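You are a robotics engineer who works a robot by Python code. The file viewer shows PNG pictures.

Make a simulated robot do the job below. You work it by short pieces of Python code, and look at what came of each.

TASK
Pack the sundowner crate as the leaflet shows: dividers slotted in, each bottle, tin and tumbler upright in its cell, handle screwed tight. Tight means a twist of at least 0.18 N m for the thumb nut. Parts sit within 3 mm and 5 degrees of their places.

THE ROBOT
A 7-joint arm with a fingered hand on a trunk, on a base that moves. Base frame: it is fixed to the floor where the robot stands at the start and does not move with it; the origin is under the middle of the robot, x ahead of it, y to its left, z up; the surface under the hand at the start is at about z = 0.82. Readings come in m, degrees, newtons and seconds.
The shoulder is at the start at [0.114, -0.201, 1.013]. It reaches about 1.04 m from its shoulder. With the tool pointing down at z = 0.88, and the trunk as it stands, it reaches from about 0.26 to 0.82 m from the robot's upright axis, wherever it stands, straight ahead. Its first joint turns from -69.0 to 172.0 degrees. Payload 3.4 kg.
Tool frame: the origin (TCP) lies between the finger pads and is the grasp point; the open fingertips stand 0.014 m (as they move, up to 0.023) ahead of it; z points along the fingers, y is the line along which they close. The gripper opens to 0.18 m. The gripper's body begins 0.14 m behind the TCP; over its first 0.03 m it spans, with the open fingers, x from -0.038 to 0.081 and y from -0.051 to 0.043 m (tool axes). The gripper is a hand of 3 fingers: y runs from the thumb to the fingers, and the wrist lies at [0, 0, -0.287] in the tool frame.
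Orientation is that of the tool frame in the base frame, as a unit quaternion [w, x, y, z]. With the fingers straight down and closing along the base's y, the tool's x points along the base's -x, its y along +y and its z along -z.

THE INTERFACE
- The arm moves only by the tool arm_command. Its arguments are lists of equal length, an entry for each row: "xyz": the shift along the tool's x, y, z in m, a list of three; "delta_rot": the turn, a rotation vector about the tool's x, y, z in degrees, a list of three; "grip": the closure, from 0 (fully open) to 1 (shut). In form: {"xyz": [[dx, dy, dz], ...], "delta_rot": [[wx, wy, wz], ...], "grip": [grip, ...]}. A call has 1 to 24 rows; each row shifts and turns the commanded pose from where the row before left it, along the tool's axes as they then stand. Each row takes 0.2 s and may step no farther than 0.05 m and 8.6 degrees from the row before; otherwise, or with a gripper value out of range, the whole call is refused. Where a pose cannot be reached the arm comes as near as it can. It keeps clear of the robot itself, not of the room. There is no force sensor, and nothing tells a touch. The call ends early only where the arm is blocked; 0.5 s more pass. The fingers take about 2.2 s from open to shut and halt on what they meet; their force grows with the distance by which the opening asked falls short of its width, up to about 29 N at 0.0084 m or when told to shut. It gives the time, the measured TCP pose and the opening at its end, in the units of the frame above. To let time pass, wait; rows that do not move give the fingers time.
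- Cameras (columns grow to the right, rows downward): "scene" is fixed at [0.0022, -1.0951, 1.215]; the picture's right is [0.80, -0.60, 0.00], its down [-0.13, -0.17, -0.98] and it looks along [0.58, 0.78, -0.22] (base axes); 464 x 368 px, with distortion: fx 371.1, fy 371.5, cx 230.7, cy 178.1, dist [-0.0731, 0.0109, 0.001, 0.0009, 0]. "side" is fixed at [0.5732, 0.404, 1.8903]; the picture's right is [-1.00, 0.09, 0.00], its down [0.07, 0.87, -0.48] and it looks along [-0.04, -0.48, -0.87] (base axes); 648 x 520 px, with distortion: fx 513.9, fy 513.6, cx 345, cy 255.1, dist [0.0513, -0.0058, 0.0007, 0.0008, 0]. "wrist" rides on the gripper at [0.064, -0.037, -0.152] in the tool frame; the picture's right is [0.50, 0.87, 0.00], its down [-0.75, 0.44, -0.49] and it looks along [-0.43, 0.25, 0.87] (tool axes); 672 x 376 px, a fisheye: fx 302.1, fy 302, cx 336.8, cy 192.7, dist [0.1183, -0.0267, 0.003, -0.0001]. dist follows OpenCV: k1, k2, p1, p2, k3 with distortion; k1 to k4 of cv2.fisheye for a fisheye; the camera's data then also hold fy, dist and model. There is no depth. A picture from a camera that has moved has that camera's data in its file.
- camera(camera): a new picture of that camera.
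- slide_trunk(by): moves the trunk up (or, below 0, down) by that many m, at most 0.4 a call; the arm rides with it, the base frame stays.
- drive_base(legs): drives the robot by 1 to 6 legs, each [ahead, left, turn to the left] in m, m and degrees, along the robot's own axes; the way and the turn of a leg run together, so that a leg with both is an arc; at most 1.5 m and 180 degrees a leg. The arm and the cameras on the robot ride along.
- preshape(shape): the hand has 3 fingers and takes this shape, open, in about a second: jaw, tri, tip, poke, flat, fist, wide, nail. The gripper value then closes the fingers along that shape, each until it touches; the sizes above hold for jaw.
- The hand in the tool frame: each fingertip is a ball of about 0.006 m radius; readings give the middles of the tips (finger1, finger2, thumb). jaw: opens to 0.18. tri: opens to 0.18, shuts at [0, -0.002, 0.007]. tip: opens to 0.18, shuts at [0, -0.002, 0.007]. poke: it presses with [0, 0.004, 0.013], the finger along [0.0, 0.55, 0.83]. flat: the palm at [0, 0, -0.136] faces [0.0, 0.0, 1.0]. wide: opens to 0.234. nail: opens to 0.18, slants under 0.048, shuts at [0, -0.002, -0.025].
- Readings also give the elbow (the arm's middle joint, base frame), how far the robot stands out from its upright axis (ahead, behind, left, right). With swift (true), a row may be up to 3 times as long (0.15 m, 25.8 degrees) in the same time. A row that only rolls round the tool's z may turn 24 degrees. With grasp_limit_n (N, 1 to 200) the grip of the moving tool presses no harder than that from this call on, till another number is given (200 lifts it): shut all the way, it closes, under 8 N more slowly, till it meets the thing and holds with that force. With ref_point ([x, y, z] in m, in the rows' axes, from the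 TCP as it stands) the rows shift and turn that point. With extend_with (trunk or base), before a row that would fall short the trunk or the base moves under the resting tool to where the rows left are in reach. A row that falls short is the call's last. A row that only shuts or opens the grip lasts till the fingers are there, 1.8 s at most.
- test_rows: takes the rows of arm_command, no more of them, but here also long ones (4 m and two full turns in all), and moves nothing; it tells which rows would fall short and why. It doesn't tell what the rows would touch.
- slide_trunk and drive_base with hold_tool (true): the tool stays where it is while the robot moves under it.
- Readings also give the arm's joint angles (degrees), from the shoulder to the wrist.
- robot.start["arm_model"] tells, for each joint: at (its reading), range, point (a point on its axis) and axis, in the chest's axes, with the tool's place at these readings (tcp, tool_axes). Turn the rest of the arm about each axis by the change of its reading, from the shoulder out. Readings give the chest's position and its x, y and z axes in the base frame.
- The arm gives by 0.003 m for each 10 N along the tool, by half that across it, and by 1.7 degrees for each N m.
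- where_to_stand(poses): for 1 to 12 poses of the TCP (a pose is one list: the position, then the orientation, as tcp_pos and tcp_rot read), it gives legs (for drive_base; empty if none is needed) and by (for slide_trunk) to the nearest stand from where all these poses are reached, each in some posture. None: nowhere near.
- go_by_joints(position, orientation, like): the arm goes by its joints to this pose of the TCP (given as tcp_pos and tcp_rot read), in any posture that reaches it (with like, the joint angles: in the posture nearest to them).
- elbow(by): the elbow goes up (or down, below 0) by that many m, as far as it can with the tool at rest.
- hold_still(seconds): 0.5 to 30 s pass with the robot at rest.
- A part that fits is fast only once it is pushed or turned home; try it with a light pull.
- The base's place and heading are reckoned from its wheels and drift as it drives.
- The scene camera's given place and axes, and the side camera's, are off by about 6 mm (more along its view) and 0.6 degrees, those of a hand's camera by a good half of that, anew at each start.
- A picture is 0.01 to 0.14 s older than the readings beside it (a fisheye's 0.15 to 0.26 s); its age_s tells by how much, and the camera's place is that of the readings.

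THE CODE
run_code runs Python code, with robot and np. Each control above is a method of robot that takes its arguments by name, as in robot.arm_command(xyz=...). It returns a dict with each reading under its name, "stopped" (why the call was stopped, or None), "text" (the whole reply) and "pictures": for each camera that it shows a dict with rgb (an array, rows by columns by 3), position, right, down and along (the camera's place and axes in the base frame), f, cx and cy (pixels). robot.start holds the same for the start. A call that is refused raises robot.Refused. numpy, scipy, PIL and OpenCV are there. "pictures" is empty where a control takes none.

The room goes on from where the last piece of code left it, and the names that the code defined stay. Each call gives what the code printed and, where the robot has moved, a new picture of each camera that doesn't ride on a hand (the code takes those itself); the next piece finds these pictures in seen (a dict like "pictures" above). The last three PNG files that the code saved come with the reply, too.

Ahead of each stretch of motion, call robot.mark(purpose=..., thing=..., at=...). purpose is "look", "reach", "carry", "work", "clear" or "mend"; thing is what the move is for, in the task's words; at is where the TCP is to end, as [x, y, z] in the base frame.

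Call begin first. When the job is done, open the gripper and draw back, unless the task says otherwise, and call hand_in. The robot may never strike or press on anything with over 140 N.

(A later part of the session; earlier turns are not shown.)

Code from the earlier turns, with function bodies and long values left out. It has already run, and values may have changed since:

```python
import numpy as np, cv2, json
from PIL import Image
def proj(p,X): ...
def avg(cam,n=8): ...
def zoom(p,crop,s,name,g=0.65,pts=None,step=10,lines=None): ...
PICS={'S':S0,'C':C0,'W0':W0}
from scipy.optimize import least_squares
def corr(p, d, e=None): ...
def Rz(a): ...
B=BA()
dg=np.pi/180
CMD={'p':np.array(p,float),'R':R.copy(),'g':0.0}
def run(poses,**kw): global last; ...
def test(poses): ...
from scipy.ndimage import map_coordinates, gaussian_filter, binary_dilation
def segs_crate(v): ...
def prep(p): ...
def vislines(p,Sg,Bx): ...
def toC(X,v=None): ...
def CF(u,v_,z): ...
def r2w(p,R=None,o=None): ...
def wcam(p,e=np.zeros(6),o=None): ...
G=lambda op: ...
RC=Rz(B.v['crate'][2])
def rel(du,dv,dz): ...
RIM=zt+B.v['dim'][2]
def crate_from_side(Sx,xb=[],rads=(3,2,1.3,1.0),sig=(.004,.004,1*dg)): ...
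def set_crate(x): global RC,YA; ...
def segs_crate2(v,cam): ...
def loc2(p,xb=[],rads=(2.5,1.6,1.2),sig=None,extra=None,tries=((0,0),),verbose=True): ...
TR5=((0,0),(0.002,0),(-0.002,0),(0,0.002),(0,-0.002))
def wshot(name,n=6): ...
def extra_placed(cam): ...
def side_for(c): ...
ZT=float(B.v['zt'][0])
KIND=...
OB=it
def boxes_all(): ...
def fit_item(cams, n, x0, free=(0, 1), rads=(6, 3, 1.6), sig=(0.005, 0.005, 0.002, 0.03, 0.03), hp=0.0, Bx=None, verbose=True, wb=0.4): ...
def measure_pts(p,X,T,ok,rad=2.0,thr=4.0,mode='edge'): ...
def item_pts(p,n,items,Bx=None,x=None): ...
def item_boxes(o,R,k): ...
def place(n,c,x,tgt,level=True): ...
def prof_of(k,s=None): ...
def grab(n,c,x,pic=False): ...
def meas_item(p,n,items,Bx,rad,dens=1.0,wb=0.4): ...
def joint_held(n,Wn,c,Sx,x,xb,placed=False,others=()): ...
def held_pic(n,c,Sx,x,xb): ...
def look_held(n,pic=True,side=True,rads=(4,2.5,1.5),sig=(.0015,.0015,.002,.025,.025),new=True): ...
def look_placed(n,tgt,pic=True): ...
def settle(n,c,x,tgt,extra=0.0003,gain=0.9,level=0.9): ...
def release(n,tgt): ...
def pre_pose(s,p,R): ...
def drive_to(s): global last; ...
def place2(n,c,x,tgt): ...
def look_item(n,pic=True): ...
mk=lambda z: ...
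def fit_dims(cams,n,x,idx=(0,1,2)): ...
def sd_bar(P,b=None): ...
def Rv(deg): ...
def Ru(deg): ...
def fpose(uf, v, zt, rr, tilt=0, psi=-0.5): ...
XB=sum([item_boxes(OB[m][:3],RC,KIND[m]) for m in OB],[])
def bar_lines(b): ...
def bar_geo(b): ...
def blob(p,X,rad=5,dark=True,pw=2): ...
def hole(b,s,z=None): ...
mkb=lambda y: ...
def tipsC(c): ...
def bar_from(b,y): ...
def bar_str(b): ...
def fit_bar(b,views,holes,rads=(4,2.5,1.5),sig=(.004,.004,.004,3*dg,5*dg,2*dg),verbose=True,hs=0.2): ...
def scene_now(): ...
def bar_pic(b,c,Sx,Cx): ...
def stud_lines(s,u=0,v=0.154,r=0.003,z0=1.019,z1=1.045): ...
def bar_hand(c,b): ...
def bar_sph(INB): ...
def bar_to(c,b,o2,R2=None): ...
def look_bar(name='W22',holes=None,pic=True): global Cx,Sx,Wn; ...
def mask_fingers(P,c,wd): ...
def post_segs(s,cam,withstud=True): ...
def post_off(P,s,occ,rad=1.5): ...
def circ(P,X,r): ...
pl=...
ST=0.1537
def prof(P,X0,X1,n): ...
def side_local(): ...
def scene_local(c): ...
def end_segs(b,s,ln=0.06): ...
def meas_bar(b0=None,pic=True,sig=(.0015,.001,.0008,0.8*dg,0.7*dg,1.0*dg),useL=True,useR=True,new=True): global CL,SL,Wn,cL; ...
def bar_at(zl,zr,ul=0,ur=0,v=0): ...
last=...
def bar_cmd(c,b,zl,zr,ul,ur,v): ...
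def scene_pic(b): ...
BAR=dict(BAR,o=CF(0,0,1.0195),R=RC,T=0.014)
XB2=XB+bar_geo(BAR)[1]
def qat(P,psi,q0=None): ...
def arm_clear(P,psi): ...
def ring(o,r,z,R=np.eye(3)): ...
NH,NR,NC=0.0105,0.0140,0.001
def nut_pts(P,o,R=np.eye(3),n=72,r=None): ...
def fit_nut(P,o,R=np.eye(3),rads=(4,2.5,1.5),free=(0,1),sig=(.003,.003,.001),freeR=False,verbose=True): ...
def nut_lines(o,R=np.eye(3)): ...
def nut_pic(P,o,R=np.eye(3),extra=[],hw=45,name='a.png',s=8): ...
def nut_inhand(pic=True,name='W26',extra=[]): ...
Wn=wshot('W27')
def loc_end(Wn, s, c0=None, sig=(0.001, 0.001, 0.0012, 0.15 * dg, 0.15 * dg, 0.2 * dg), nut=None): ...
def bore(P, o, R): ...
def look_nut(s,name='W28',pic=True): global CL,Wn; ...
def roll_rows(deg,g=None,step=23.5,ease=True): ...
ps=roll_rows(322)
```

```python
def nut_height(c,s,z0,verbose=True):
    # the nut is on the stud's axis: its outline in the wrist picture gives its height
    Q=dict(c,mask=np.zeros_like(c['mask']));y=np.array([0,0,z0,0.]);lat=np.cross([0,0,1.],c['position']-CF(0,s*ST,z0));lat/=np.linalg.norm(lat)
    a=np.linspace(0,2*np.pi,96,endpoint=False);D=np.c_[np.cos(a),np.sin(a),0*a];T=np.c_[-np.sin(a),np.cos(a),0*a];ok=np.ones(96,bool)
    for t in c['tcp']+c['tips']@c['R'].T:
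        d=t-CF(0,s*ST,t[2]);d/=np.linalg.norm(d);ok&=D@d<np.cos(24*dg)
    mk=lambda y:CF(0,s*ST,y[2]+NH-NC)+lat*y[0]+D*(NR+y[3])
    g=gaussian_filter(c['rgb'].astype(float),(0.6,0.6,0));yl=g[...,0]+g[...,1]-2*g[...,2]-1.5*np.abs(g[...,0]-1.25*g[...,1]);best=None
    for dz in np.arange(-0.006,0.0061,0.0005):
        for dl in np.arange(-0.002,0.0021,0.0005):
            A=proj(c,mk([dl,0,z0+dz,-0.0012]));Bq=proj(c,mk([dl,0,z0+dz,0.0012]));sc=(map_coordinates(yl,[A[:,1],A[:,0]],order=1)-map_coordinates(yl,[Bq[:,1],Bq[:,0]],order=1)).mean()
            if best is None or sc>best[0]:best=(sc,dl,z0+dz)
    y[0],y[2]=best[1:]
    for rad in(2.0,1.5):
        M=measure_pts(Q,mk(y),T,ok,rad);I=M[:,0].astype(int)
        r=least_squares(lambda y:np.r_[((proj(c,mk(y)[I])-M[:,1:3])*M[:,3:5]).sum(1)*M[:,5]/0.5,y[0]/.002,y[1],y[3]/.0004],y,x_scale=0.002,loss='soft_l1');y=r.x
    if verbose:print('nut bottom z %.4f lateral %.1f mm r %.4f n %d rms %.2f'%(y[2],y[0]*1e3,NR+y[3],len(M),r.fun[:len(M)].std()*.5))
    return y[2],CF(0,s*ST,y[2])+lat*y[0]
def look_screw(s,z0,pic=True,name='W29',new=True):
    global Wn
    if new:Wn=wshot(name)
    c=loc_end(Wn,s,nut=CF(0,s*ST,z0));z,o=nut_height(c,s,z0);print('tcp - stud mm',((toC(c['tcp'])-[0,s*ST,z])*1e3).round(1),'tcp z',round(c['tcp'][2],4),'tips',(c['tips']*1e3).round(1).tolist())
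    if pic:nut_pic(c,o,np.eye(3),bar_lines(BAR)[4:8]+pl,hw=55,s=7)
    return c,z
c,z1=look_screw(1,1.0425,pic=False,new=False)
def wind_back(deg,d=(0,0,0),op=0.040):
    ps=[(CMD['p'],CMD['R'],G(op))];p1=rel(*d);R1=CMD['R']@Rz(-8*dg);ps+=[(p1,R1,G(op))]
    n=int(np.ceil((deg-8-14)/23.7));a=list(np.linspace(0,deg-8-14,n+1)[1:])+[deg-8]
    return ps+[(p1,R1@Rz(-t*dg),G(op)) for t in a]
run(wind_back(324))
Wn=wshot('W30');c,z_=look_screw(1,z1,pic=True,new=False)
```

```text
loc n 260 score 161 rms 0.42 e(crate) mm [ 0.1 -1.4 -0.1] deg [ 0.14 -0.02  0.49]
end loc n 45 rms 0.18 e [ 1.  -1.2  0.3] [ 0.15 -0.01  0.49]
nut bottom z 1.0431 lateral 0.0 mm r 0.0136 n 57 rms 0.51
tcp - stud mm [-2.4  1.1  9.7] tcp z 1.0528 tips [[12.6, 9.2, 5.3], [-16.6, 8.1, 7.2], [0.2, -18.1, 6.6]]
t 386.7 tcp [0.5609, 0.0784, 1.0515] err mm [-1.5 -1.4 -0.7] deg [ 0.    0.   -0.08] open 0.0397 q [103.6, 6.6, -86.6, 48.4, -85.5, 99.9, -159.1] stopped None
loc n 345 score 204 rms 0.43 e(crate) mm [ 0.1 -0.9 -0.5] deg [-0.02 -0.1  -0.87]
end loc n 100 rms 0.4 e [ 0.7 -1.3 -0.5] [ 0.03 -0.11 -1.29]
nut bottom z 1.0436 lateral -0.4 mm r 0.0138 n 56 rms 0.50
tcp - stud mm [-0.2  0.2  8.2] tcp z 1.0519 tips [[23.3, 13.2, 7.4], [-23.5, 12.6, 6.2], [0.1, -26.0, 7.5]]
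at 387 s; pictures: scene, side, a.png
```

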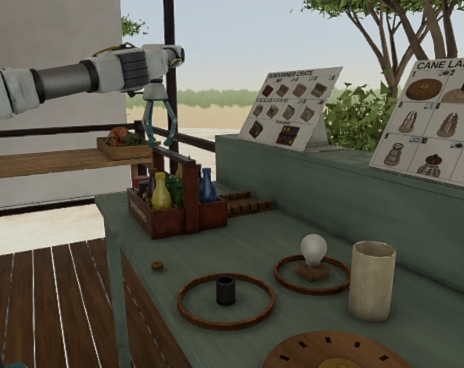

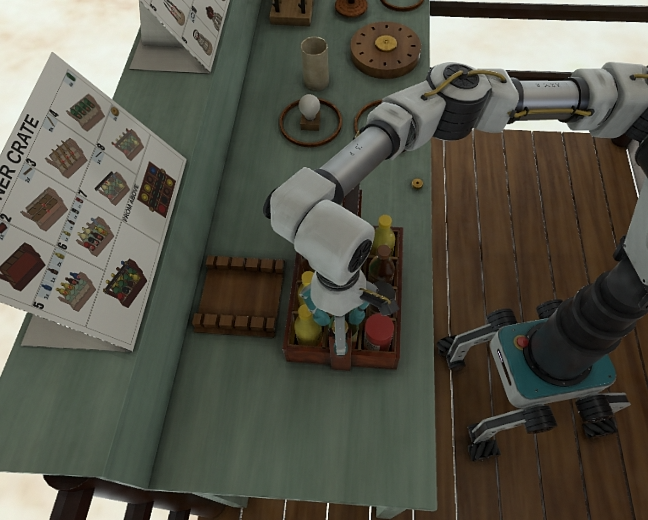

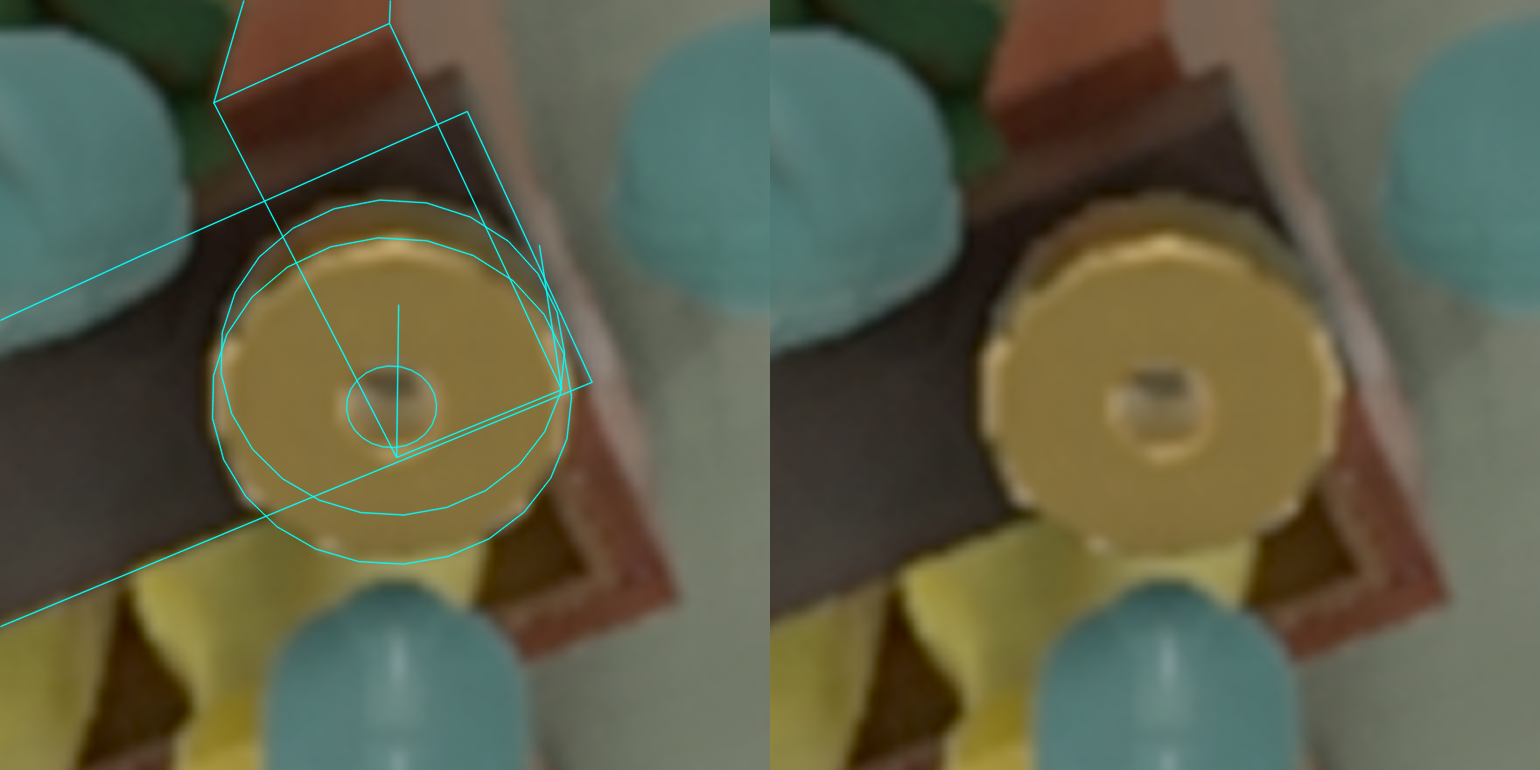

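```python
def stroke(deg=324,lim=8,d=None):
    ps=[] if d is None else [(rel(*d),CMD['R'],G(0.034))]
    p1=ps[-1][0] if ps else CMD['p'];ps+=[(p1,CMD['R'],1.0)];ps+=[(p1,R_,1.0) for _,R_,_ in roll_rows(deg)]
    return run(ps,grasp_limit_n=lim)
stroke(d=(0.0003,0,0.004))
c,z2=look_screw(1,z1-0.001,pic=True)
```

```text
t 392.0 tcp [0.5604, 0.0783, 1.0554] err mm [-2.3 -1.4 -0.8] deg [-0.5  -0.12  0.4 ] open 0.0274 q [104.7, 6.2, -91.5, 47.9, -81.8, 97.7, 164.2] stopped None
loc n 327 score 249 rms 0.27 e(crate) mm [ 0.3 -1.9 -0.4] deg [-0.03 -0.17 -0.24]
end loc n 106 rms 0.45 e [ 2.2 -1.7 -3.1] [ 0.06 -0.13 -0.26]
nut bottom z 1.0417 lateral -0.2 mm r 0.0134 n 57 rms 0.45
tcp - stud mm [ 0.9  0.7 10.7] tcp z 1.0524 tips [[15.7, 8.7, 6.7], [-14.3, 8.5, 5.1], [-0.5, -18.8, 6.6]]
at 392 s; pictures: scene, side, a.png
```

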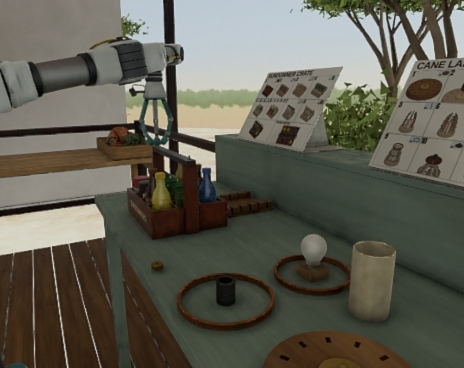

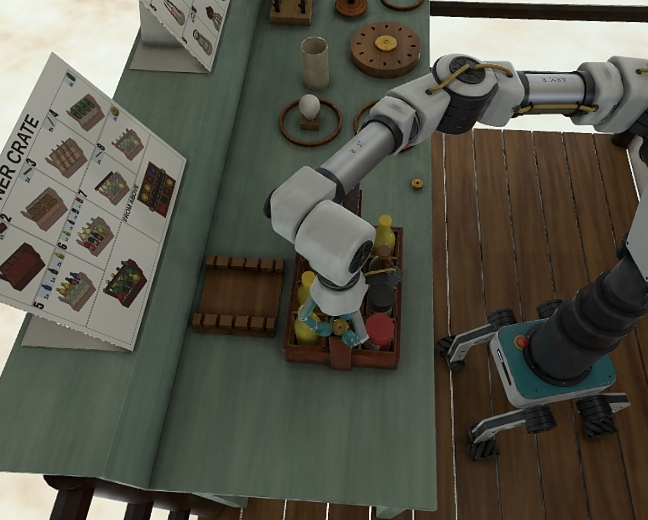

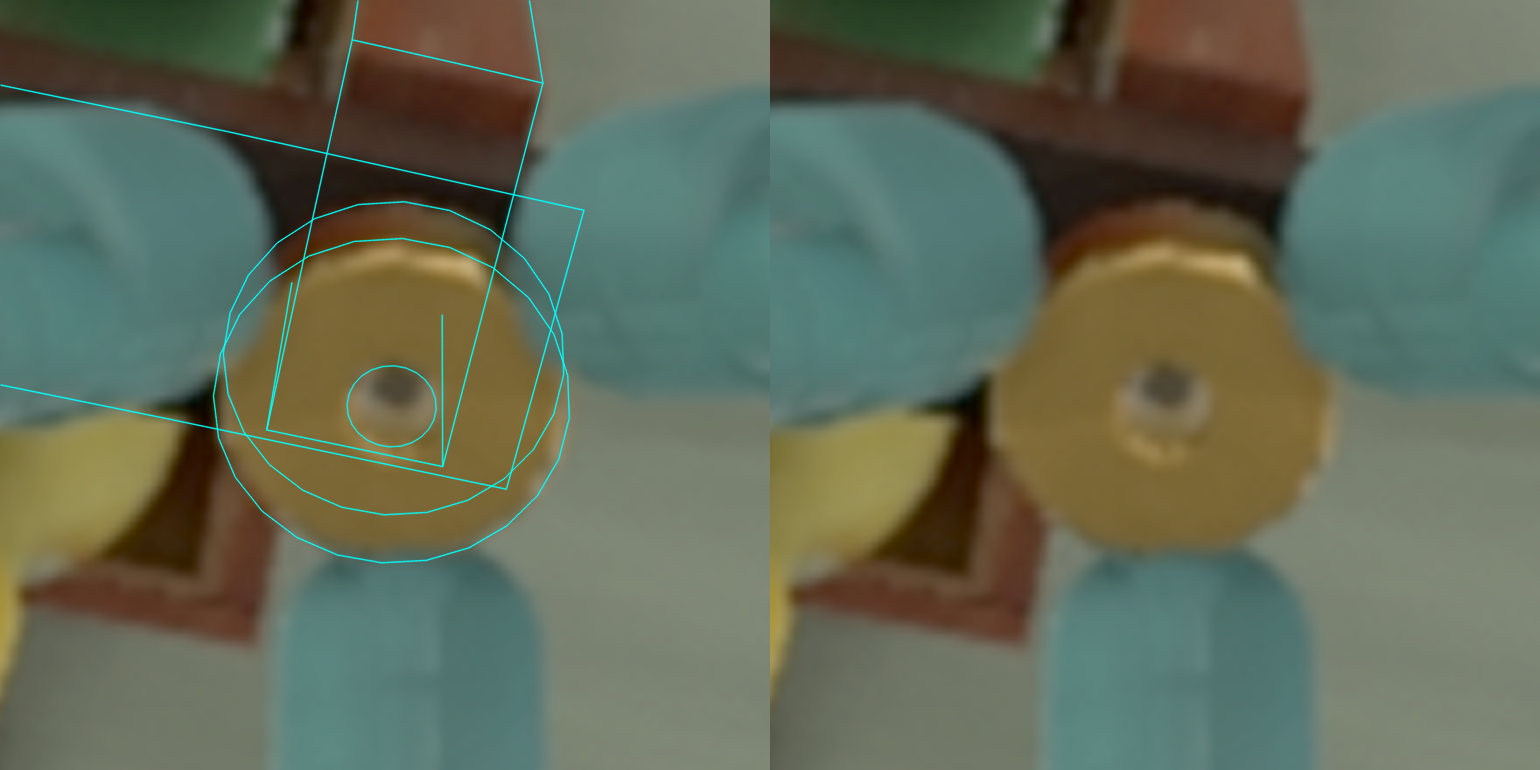

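```python
def nut_view(s,z0,name):
    Wn=wshot(name);c=loc2(Wn,XB2,tries=TR5,extra=extra_placed,verbose=False);z,o=nut_height(c,s,z0);print('   tcp - stud mm',((toC(c['tcp'])-[0,s*ST,z])*1e3).round(1),'tcp z',round(c['tcp'][2],4))
    u,v=proj(c,o+[0,0,0.007])[0];u=int(round(u));v=int(round(v));return c,z,zoom(c,(u-36,v-42,u+36,v+30),7,'t.png',step=0)
ims=[];z=z2
for i in range(2):
    run(wind_back(324,d=(0.0002,0,-0.0013)));stroke();c,z,im=nut_view(1,z-0.0013,'W3%d'%i);ims.append(im)
Image.fromarray(np.hstack(ims)).save('a.png')
```

```text
t 396.8 tcp [0.5614, 0.079, 1.0568] err mm [-1.5 -0.7  1.9] deg [ 0.04 -0.16  0.43] open 0.04 q [102.4, 6.4, -85.8, 48.0, -86.7, 99.8, -159.7] stopped None
t 401.4 tcp [0.5624, 0.0788, 1.0554] err mm [-0.5 -0.9  0.5] deg [-0.2   0.16  0.15] open 0.0222 q [103.9, 6.3, -89.7, 47.7, -83.2, 98.4, 164.3] stopped None
nut bottom z 1.0388 lateral -0.1 mm r 0.0138 n 58 rms 0.43
   tcp - stud mm [-0.8  0.  16.3] tcp z 1.0551
t 406.1 tcp [0.5623, 0.0783, 1.0538] err mm [-0.8 -1.4  0.2] deg [-0.02 -0.26  0.27] open 0.0389 q [102.1, 6.4, -85.4, 48.1, -87.4, 99.9, -159.5] stopped None
t 410.7 tcp [0.5618, 0.0785, 1.0538] err mm [-1.3 -1.2  0.2] deg [-0.45  0.1   0.27] open 0.0214 q [106.3, 6.3, -93.2, 48.0, -79.7, 97.3, 164.2] stopped None
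nut bottom z 1.0378 lateral -0.5 mm r 0.0137 n 57 rms 0.46
   tcp - stud mm [-0.7  1.1 15.2] tcp z 1.053
at 411 s; pictures: scene, side, t.png, a.png
```

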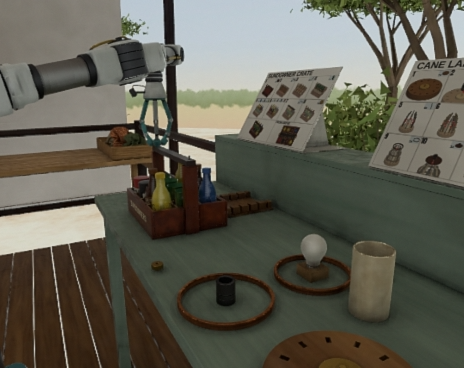

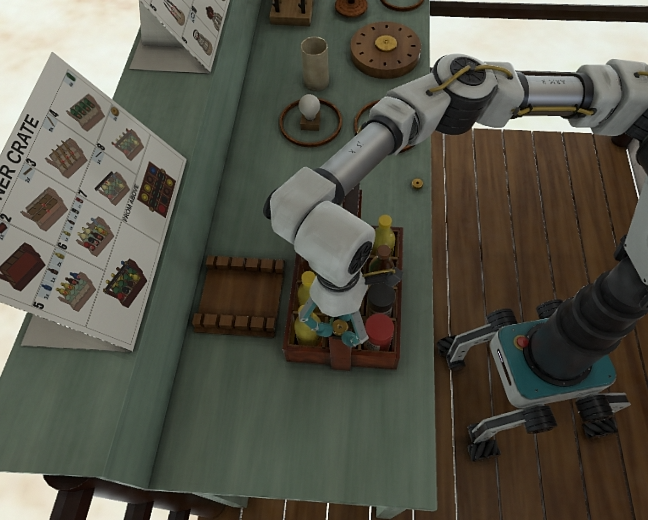

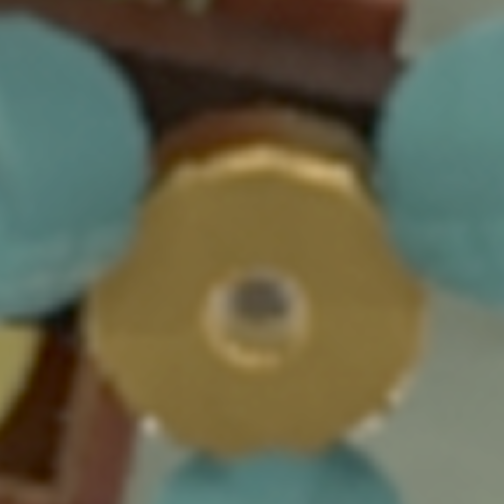

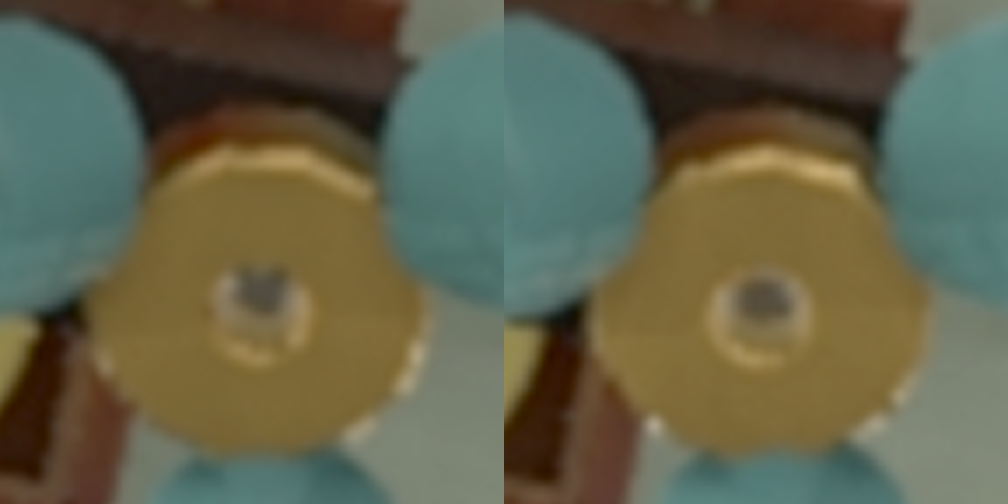

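```python
def tip_depth(Wn,s,z0,verbose=True):
    c=loc2(Wn,XB2,tries=TR5,extra=extra_placed,verbose=False);z,o=nut_height(c,s,z0,verbose=False);X=o+[0,0,NH-NC];uv0=proj(c,X)[0];duv=(proj(c,X+[0,0,0.001])[0]-uv0)
    g=gaussian_filter(c['rgb'].astype(float),(0.5,0.5,0));ys,xs=np.mgrid[int(uv0[1])-12:int(uv0[1])+13,int(uv0[0])-12:int(uv0[0])+13];q=g[ys,xs];rr=np.hypot(xs-uv0[0],ys-uv0[1])
    bg=np.median(q[...,0][(rr>9)&(rr<12)]);w_=np.clip(bg-q[...,0],0,None)*(rr<8);w_=np.clip(w_-0.4*w_.max(),0,None);m=np.array([(w_*xs).sum(),(w_*ys).sum()])/w_.sum()
    d=-(m-uv0)@duv/(duv@duv)
    if verbose:print('nut z by outline %.4f; stud tip %.1f mm under the rim -> nut bottom %.4f; tcp z %.4f'%(z,d,1.046+d*1e-3-(NH-NC),c['tcp'][2]),(c['tips']*1e3).round(1).tolist())
    return c,z,d,o
for k_,z0 in[('W28',1.042),('W29',1.041),('W30',1.039),('W31',1.038)]:tip_depth(PICS[k_],1,z0)
```

```text
nut z by outline 1.0406; stud tip 3.8 mm under the rim -> nut bottom 1.0403; tcp z 1.0524 [[12.6, 9.2, 5.3], [-16.6, 8.1, 7.2], [0.2, -18.1, 6.6]]
nut z by outline 1.0402; stud tip 4.2 mm under the rim -> nut bottom 1.0407; tcp z 1.0551 [[15.7, 8.7, 6.7], [-14.3, 8.5, 5.1], [-0.5, -18.8, 6.6]]
nut z by outline 1.0388; stud tip 3.4 mm under the rim -> nut bottom 1.0399; tcp z 1.0551 [[14.9, 8.5, 7.2], [-15.0, 9.6, 7.3], [0.1, -18.0, 6.9]]
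nut z by outline 1.0378; stud tip 1.8 mm under the rim -> nut bottom 1.0383; tcp z 1.0530 [[13.9, 8.0, 7.1], [-13.9, 8.3, 6.5], [0.5, -18.2, 7.2]]
at 411 s; pictures: none, as the robot has not moved
```

```python
ims=[];z=1.038
for i,dz in enumerate((-0.0028,-0.0012)):
    run(wind_back(324,d=(0,-0.0002,dz)));stroke();Wn=wshot('W3%d'%(i+2));c,z,d,o=tip_depth(Wn,1,z-0.0011)
    u,v=proj(c,o+[0,0,0.007])[0];u=int(round(u));v=int(round(v));ims.append(zoom(c,(u-50,v-60,u+50,v+40),7,'a.png',step=0))
Image.fromarray(np.hstack(ims)).save('a.png')
```

```text
t 415.4 tcp [0.5629, 0.0787, 1.0522] err mm [-0.2 -0.8  1.4] deg [0.   0.   0.27] open 0.0389 q [103.2, 6.4, -86.3, 48.0, -86.1, 100.1, -159.6] stopped None
t 419.6 tcp [0.561, 0.0741, 1.0508] err mm [-2.1 -5.4  0. ] deg [-0.25 -0.06  0.27] open 0.0211 q [103.7, 6.6, -90.9, 48.3, -82.7, 97.5, 164.2] stopped None
nut z by outline 1.0386; stud tip 2.6 mm under the rim -> nut bottom 1.0391; tcp z 1.0508 [[18.0, 0.9, 6.3], [-16.3, 5.1, 7.1], [-1.0, -13.9, 5.7]]
t 424.3 tcp [0.5617, 0.0796, 1.0505] err mm [-1.3  0.3  0.9] deg [ 0.1  -0.06 -0.08] open 0.0406 q [101.6, 6.5, -85.9, 48.1, -87.1, 99.4, -159.5] stopped None
t 429.1 tcp [0.5563, 0.0748, 1.0518] err mm [-6.7 -4.5  2.2] deg [-0.64  0.27 -0.07] open 0.0002 q [103.1, 6.1, -89.5, 47.8, -83.9, 98.6, 164.6] stopped None
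nut z by outline 1.0220; stud tip 1.4 mm under the rim -> nut bottom 1.0379; tcp z 1.0490 [[7.4, -11.1, 6.7], [12.5, 0.8, 2.7], [0.1, -13.1, 9.1]]
at 429 s; pictures: scene, side, a.png
```

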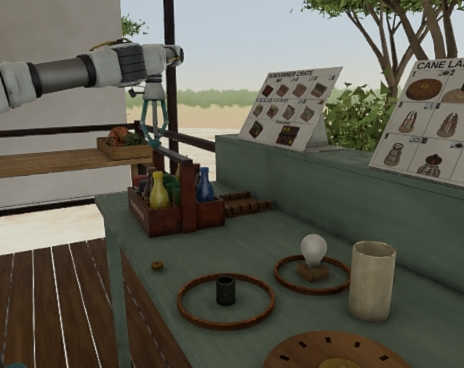

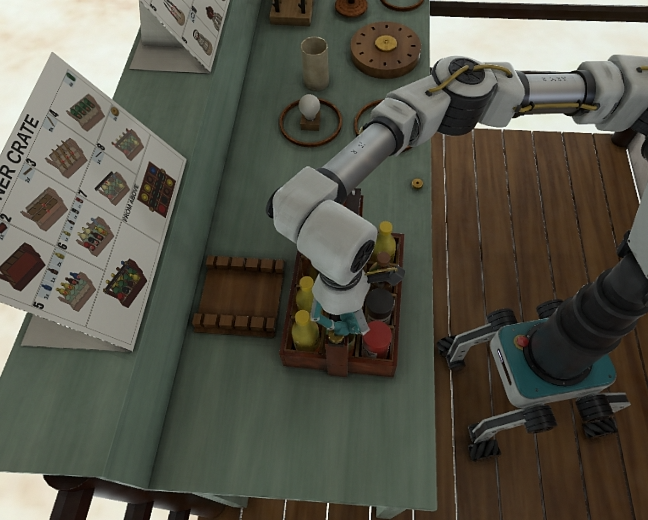

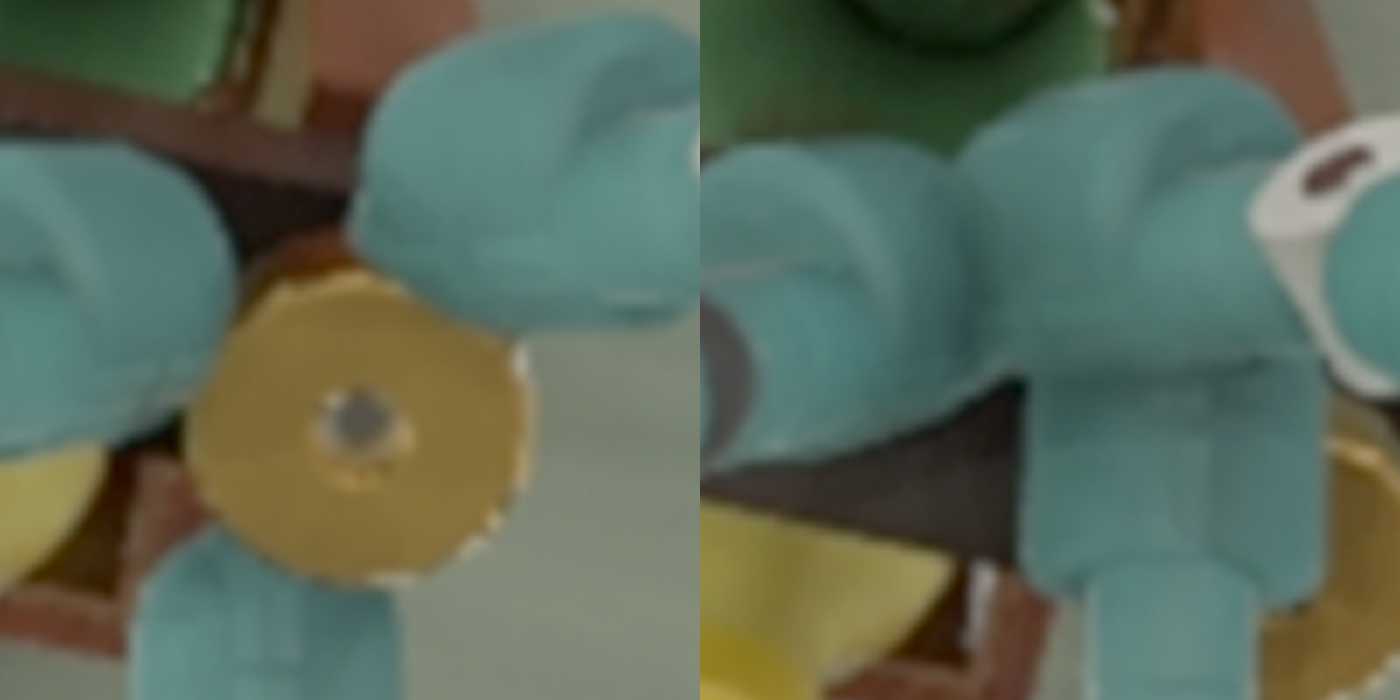

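```python
Wn=wshot('W34');c0=prep(wcam(Wn));zoom(c0,(120,0,560,376),2.6,'a.png',step=0)
Sn=prep(corr(avg('side'),B.v['dS']));zoom(Sn,(260,170,430,400),5,'b.png',step=0,lines=[[CF(-.1167,-.1527,RIM),CF(.1167,-.1527,RIM),CF(.1167,.1527,RIM),CF(-.1167,.1527,RIM),CF(-.1167,-.1527,RIM)]]+bar_lines(BAR)[4:8])
Cn=scene_now();zoom(Cn,(115,95,245,245),7,'c.png',step=0)
print(last['text'])
```

```text
time: 429.1
tcp_pos: [0.5563, 0.0748, 1.0518]
tcp_rot: [-0.001, 0.228, 0.974, -0.006]
opening: 0.0002
shape: jaw
fingertips: [[0.0074, -0.0111, 0.0067], [0.0125, 0.0008, 0.0027], [0.0001, -0.0131, 0.0091]]
joint angles: [103.1, 6.1, -89.5, 47.8, -83.9, 98.6, 164.6]
elbow: [0.3488, -0.2005, 1.2885]
joints allow a turn about the tool's z of: [10.0, -330.0]
trunk travel left (down, up): [-0.327, 0.215]
robot x, y, heading: [-0.0865, -0.041, 6.1]
stands out: [0.75, 0.277, 0.263, 0.289]
chest position: [-0.0699, -0.0419, 1.2201]
chest axes: [[0.9928, 0.1079, -0.0524], [-0.1078, 0.9942, 0.0046], [0.0526, 0.0011, 0.9986]]
at 429 s; pictures: a.png, b.png, c.png
```

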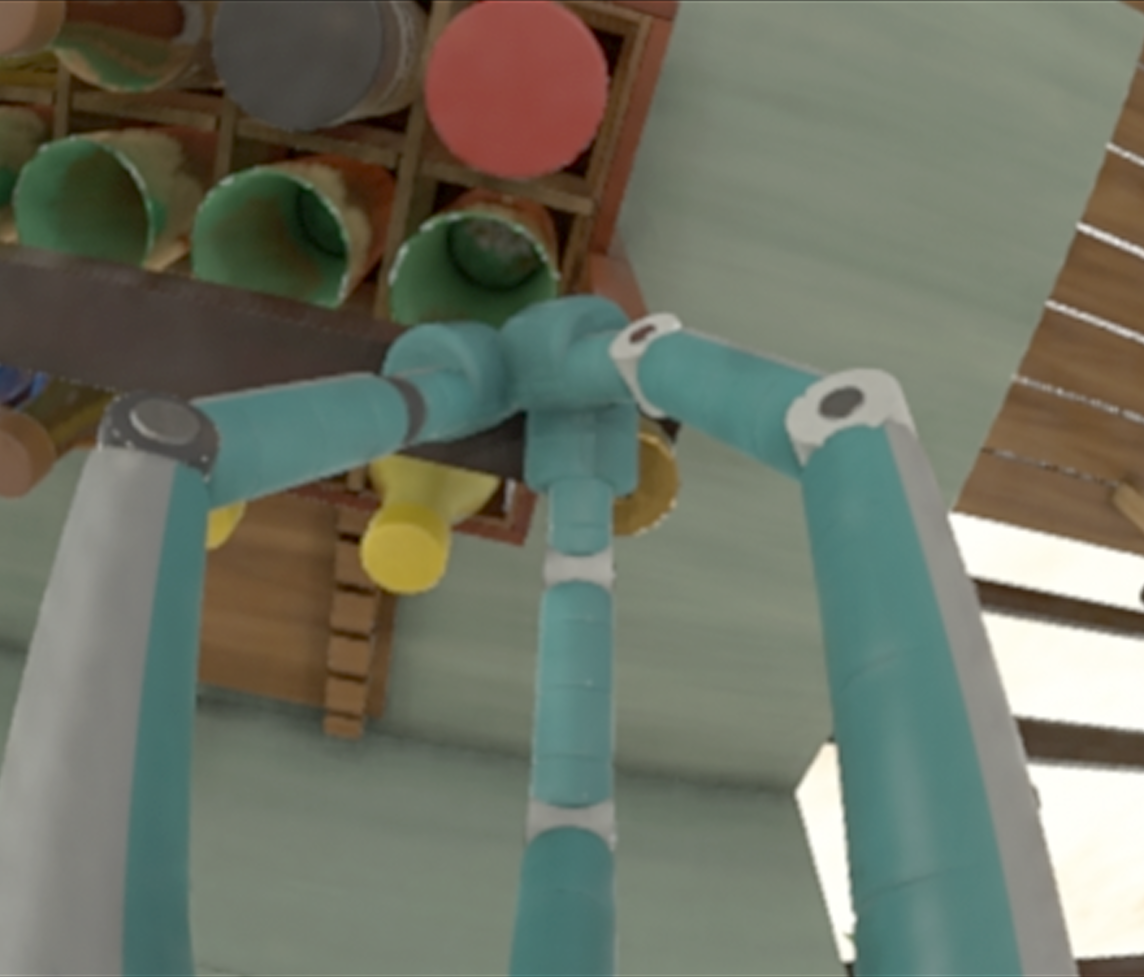

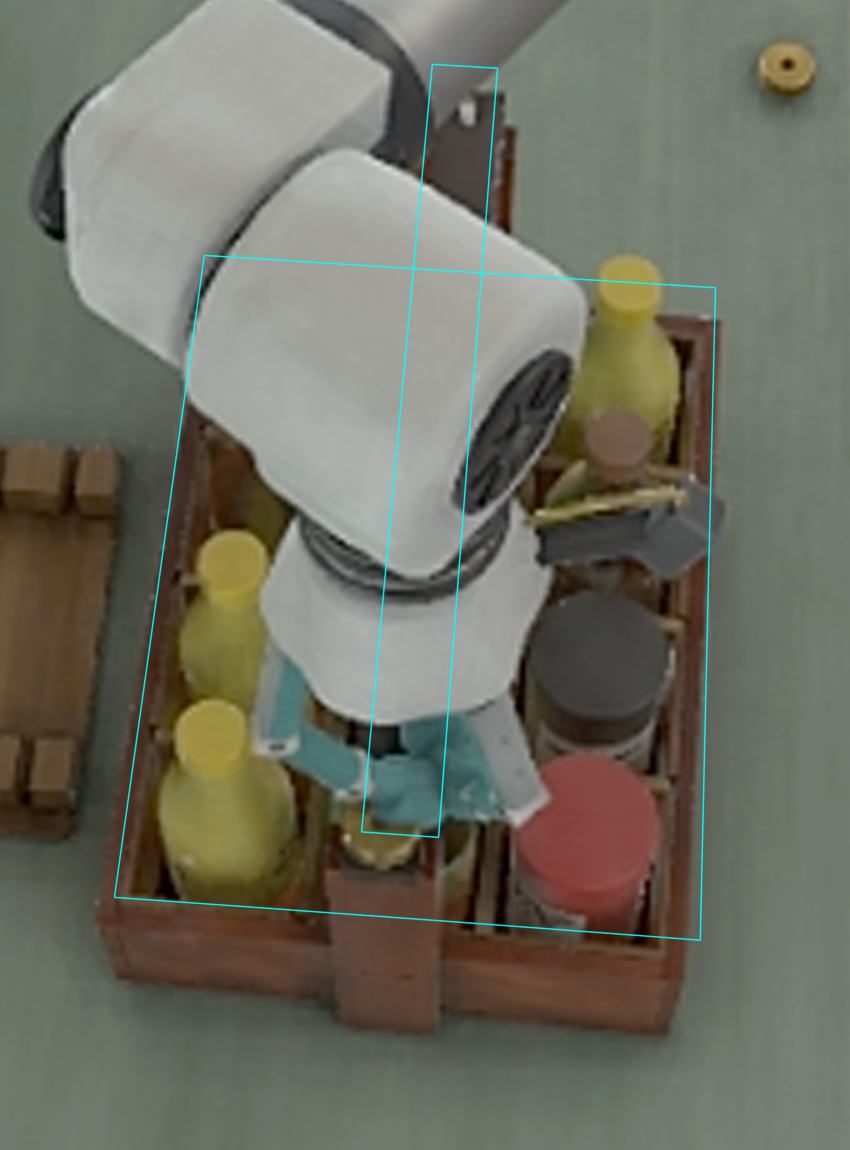

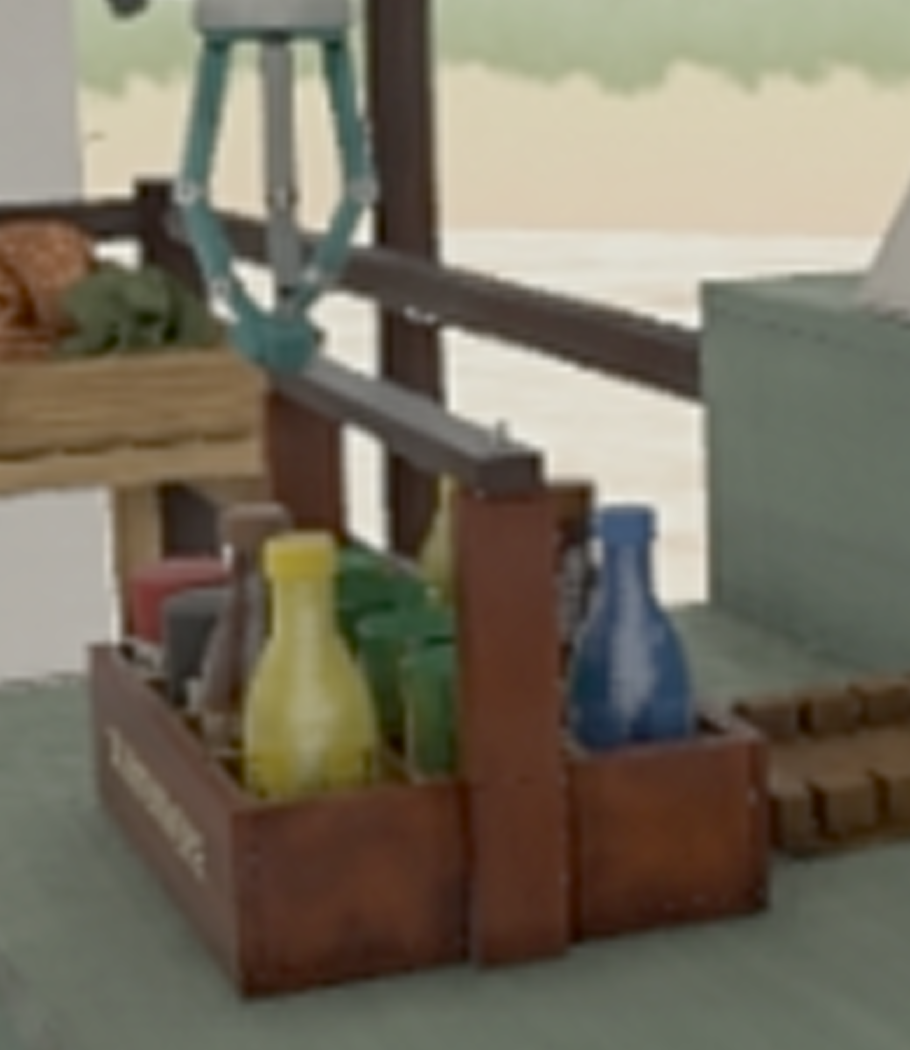

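```python
robot.mark(purpose='mend',thing='thumb nut',at=[float(a) for a in r2w(rel(-0.006,-0.005,0.032))])
ps=[(rel(*d),CMD['R'],g) for d,g in[((-0.003,-0.003,0.002),1.0),((-0.006,-0.006,0.006),1.0),((-0.008,-0.008,0.012),1.0),((-0.008,-0.008,0.020),1.0),((-0.007,-0.006,0.027),0.94),((-0.006,-0.005,0.032),0.88)]]
ps+=[(ps[-1][0],CMD['R'],G(0.040))]
run(ps)
Wn=wshot('W35');c0=prep(wcam(Wn));zoom(c0,(0,0,672,376),2.2,'a.png',step=0)
Sn=prep(corr(avg('side'),B.v['dS']));zoom(Sn,(260,170,430,400),5,'b.png',step=0)
Cn=scene_now();zoom(Cn,(140,130,205,175),20,'c.png',step=0,g=0.55);print(last['fingertips'])
```

```text
t 431.8 tcp [0.5539, 0.0741, 1.0842] err mm [-2.4 -1.2  2.6] deg [-0.2   0.16 -0.21] open 0.0404 q [105.5, 6.9, -88.4, 48.6, -82.9, 100.6, 165.0] stopped None
[[0.022, 0.0126, 0.0067], [-0.0226, 0.013, 0.0071], [-0.0001, -0.0271, 0.0068]]
at 432 s; pictures: scene, side, a.png, b.png, c.png
```

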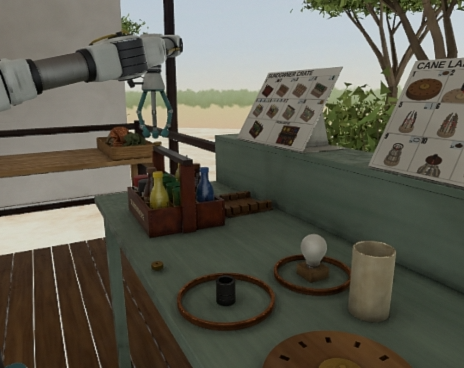

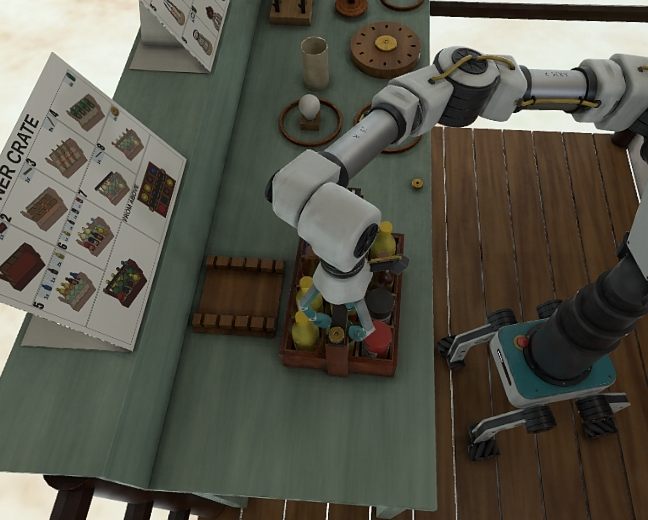

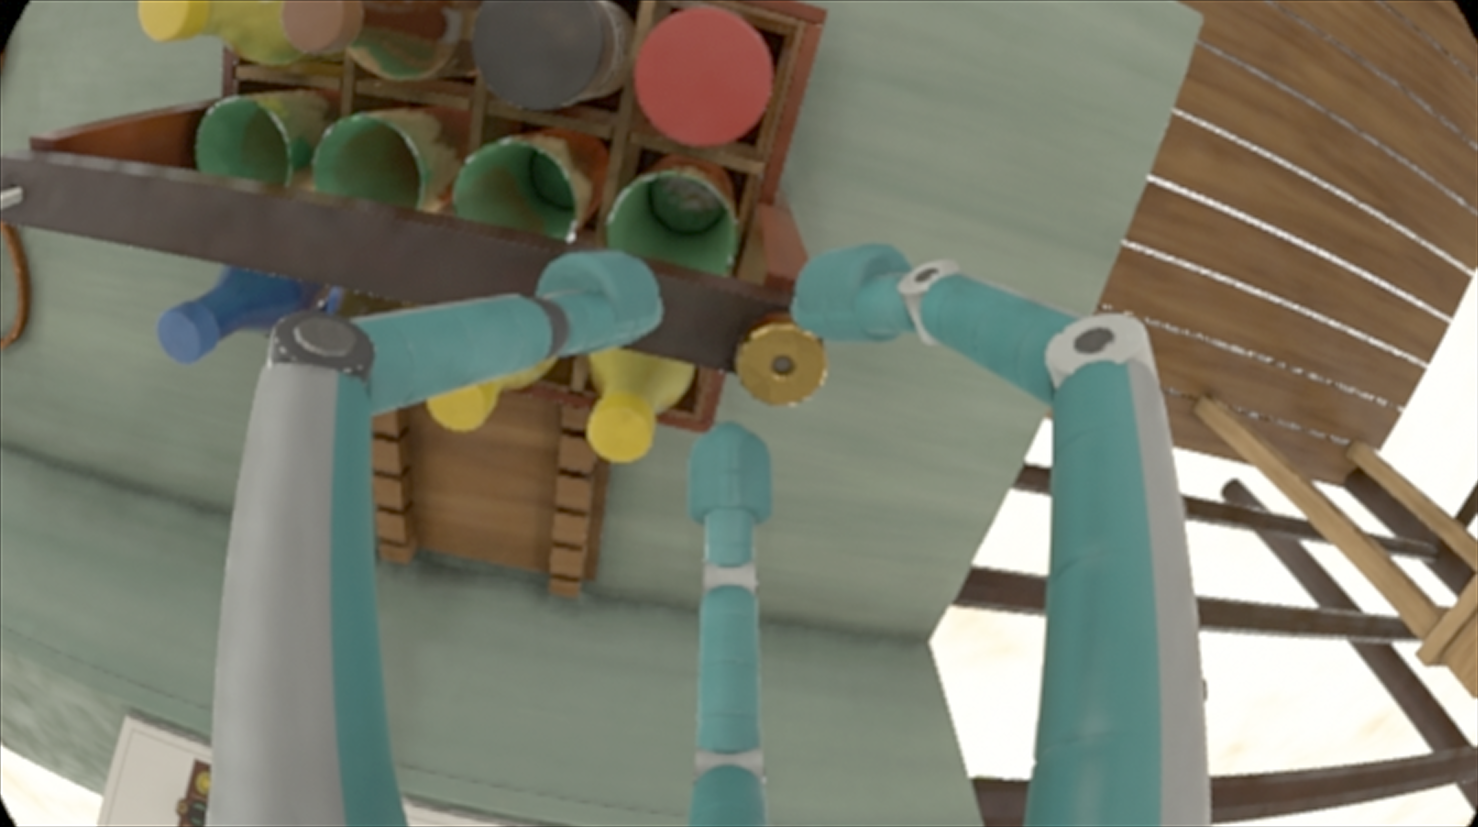

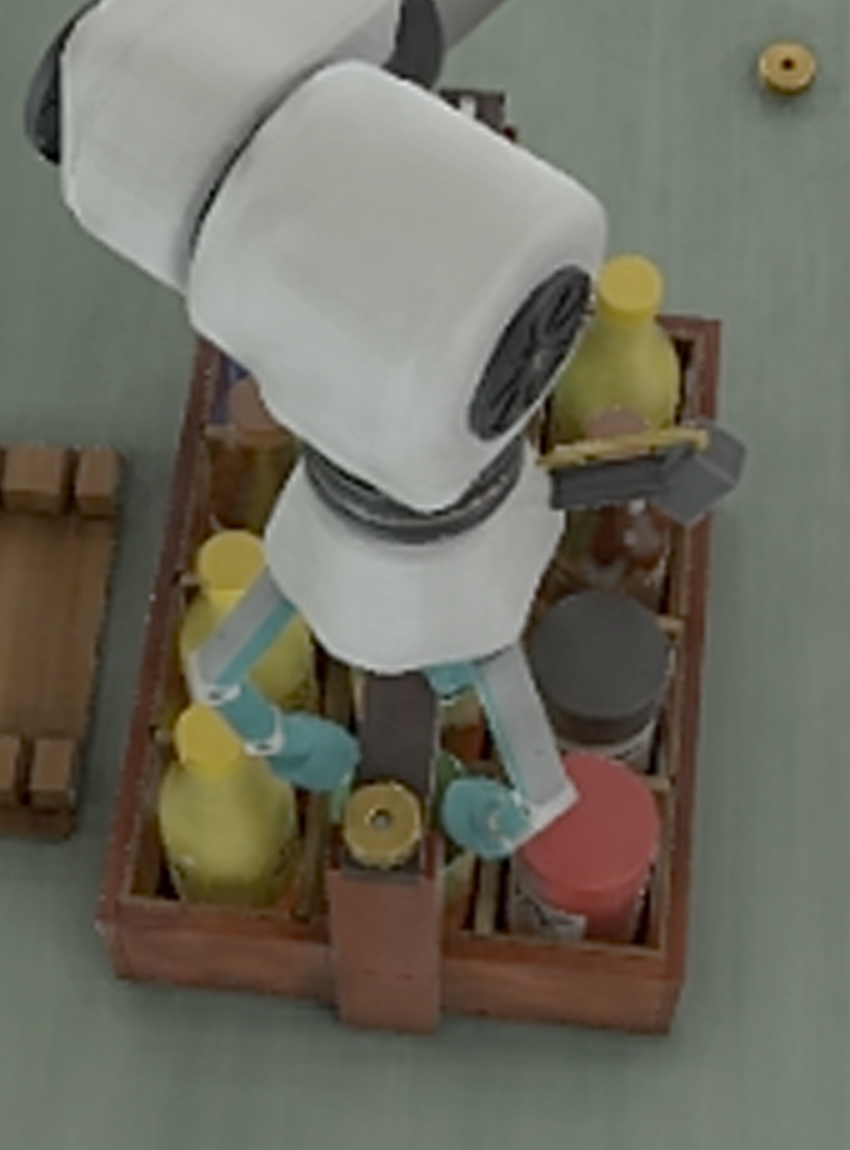

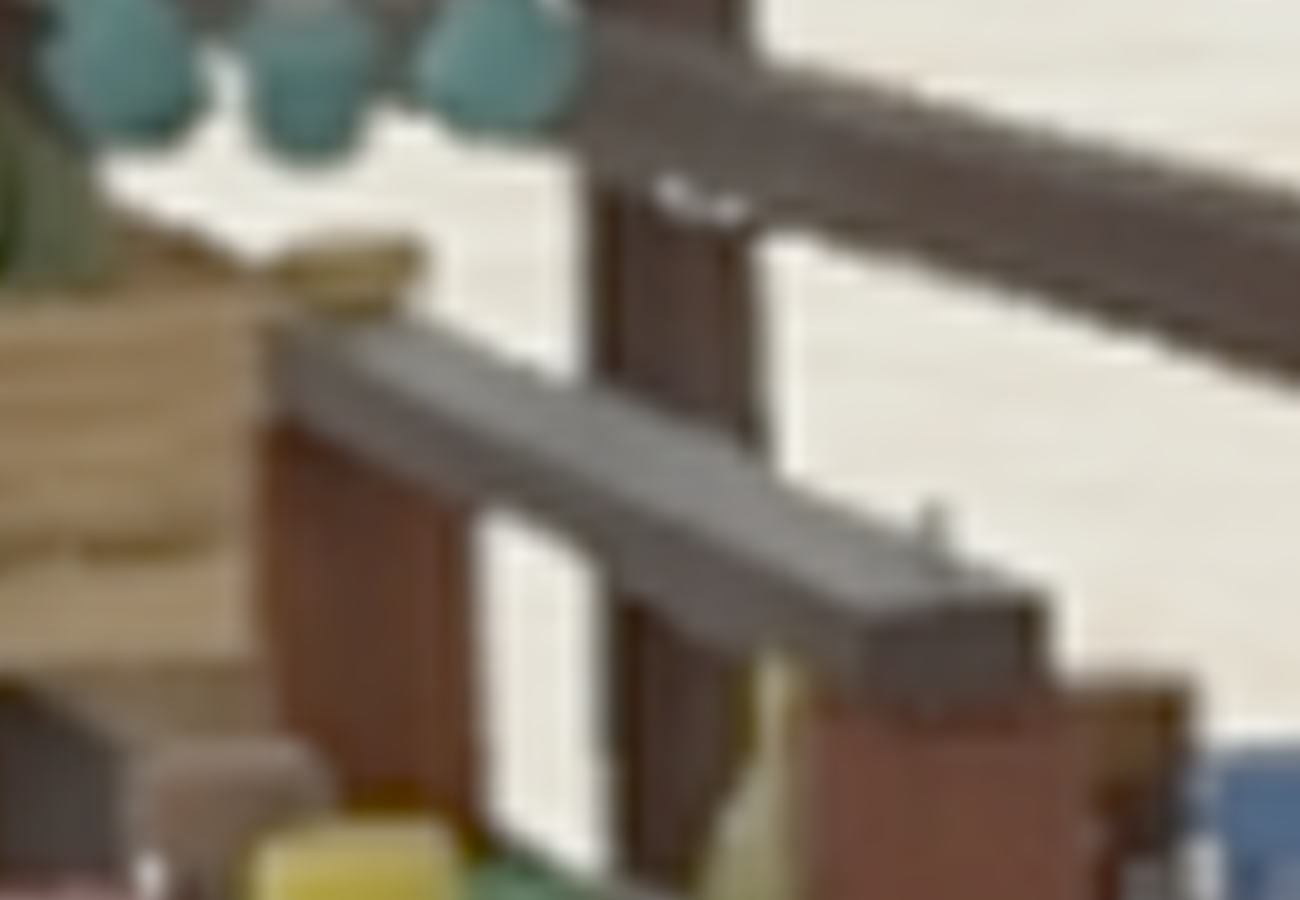

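```python
CR0=B.v['crate'].copy();OBC={n:toC(OB[n][:3]) for n in OB}
Sraw=prep(corr(avg('side'),B.v['dS']))
# first guess from the rim corners picked in the last picture
pk=[((-.1167,-.1527),(721,319)),((-.1167,.1527),(686,977-0)),((.1167,.1527),(98,900))]
pts=[((-.1167,-.1527,RIM),(721,319)),((.1167,.1527,ZT),(115,978)),((-.1167,.1527,ZT),(672,1032)),((0,ST,1.048),(382,820))]
def cf(x,P):return np.r_[x[:2],0]+Rz(x[2])@np.array(P)
x=least_squares(lambda x:np.concatenate([proj(Sraw,cf(x,P))[0]-(np.array(q)/5-0.4+[260,170]) for P,q in pts]),CR0).x
def recrate(x):
    global BAR,XB,XB2,pl
    set_crate(x)
    for n in OB:OB[n]=np.r_[CF(*OBC[n]),0,0]
    BAR=dict(BAR,o=CF(0,0,1.0195),R=RC);XB=sum([item_boxes(OB[m][:3],RC,KIND[m]) for m in OB],[]);XB2=XB+bar_geo(BAR)[1]
    pl=[[CF(t*0.0195,s*p,1.019),CF(t*0.0195,s*p,0.98)] for t in(1,-1) for s in (1,-1) for p in(0.1453,0.1626)]+[[CF(-.0195,s*.1453,1.019),CF(.0195,s*.1453,1.019),CF(.0195,s*.1626,1.019),CF(-.0195,s*.1626,1.019),CF(-.0195,s*.1453,1.019)] for s in(1,-1)]
recrate(x);print('guess',Rz(CR0[2]).T[:2,:2]@(x-CR0)[:2],(x-CR0)[2]/dg)
Sx=side_for(prep(wcam(Wn)));x=crate_from_side(Sx,XB2,rads=(2,1.3,1.0));recrate(x);print('crate moved',Rz(CR0[2]).T[:2,:2]@(x-CR0)[:2],(x-CR0)[2]/dg)
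c=loc2(Wn,XB2,tries=TR5,extra=extra_placed)
res={}
for n in OB:
    xx=fit_item([c],n,OB[n],free=(0,1),rads=(4,2.5,1.5),sig=(.004,.004,.0005,1,1),hp=0.1,Bx=boxes_all()+bar_geo(BAR)[1],verbose=False);res[n]=xx
    M=meas_item(c,n,{**OB,n:xx},boxes_all()+bar_geo(BAR)[1],1.5,dens=2);print(n,len(M),'moved mm',((toC(xx[:3])-OBC[n])*1e3)[:2].round(1))
L=sum([item_pts(c,n,OB,boxes_all()+bar_geo(BAR)[1],OB[n]) for n in OB],[])
zoom(c,(40,0,400,230),4.2,'a.png',step=0,lines=L+vislines(c,segs_crate2(B.v,c['position']),boxes_all()+XB2))
L=sum([item_pts(Sx,n,OB,boxes_all()+bar_geo(BAR)[1],OB[n]) for n in OB],[])
zoom(Sx,(270,210,415,385),6,'b.png',step=0,lines=L+vislines(Sx,segs_crate(B.v)[0],boxes_all()+XB2))
```

```text
guess [0.0014 0.0134] -1.5262933626026862
side: n 314 rms 0.34 crate shift u,v mm [-0.18 -0.18] yaw -0.14
crate moved [0.0012 0.0132] -1.668746173368492
loc n 337 score 233 rms 0.3 e(crate) mm [-0.  -0.9 -0.5] deg [ 0.04 -0.18 -0.24]
tLf 191 moved mm [-0.5  0.7]
tLn 182 moved mm [-0.9  1. ]
tRf 91 moved mm [-0.5 -0.8]
tRn 107 moved mm [-0.4 -0.4]
red 78 moved mm [-0.9 -0.5]
black 118 moved mm [ 0.4 -0.1]
yL 67 moved mm [-0.3  2.1]
yRf 56 moved mm [-0.4 -0.5]
yRn 24 moved mm [ 0.  -0.2]
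brL 78 moved mm [0.1 0.3]
brR 12 moved mm [-3.6  0.3]
blue 66 moved mm [-0.3  0.8]
at 432 s; pictures: a.png, b.png
```

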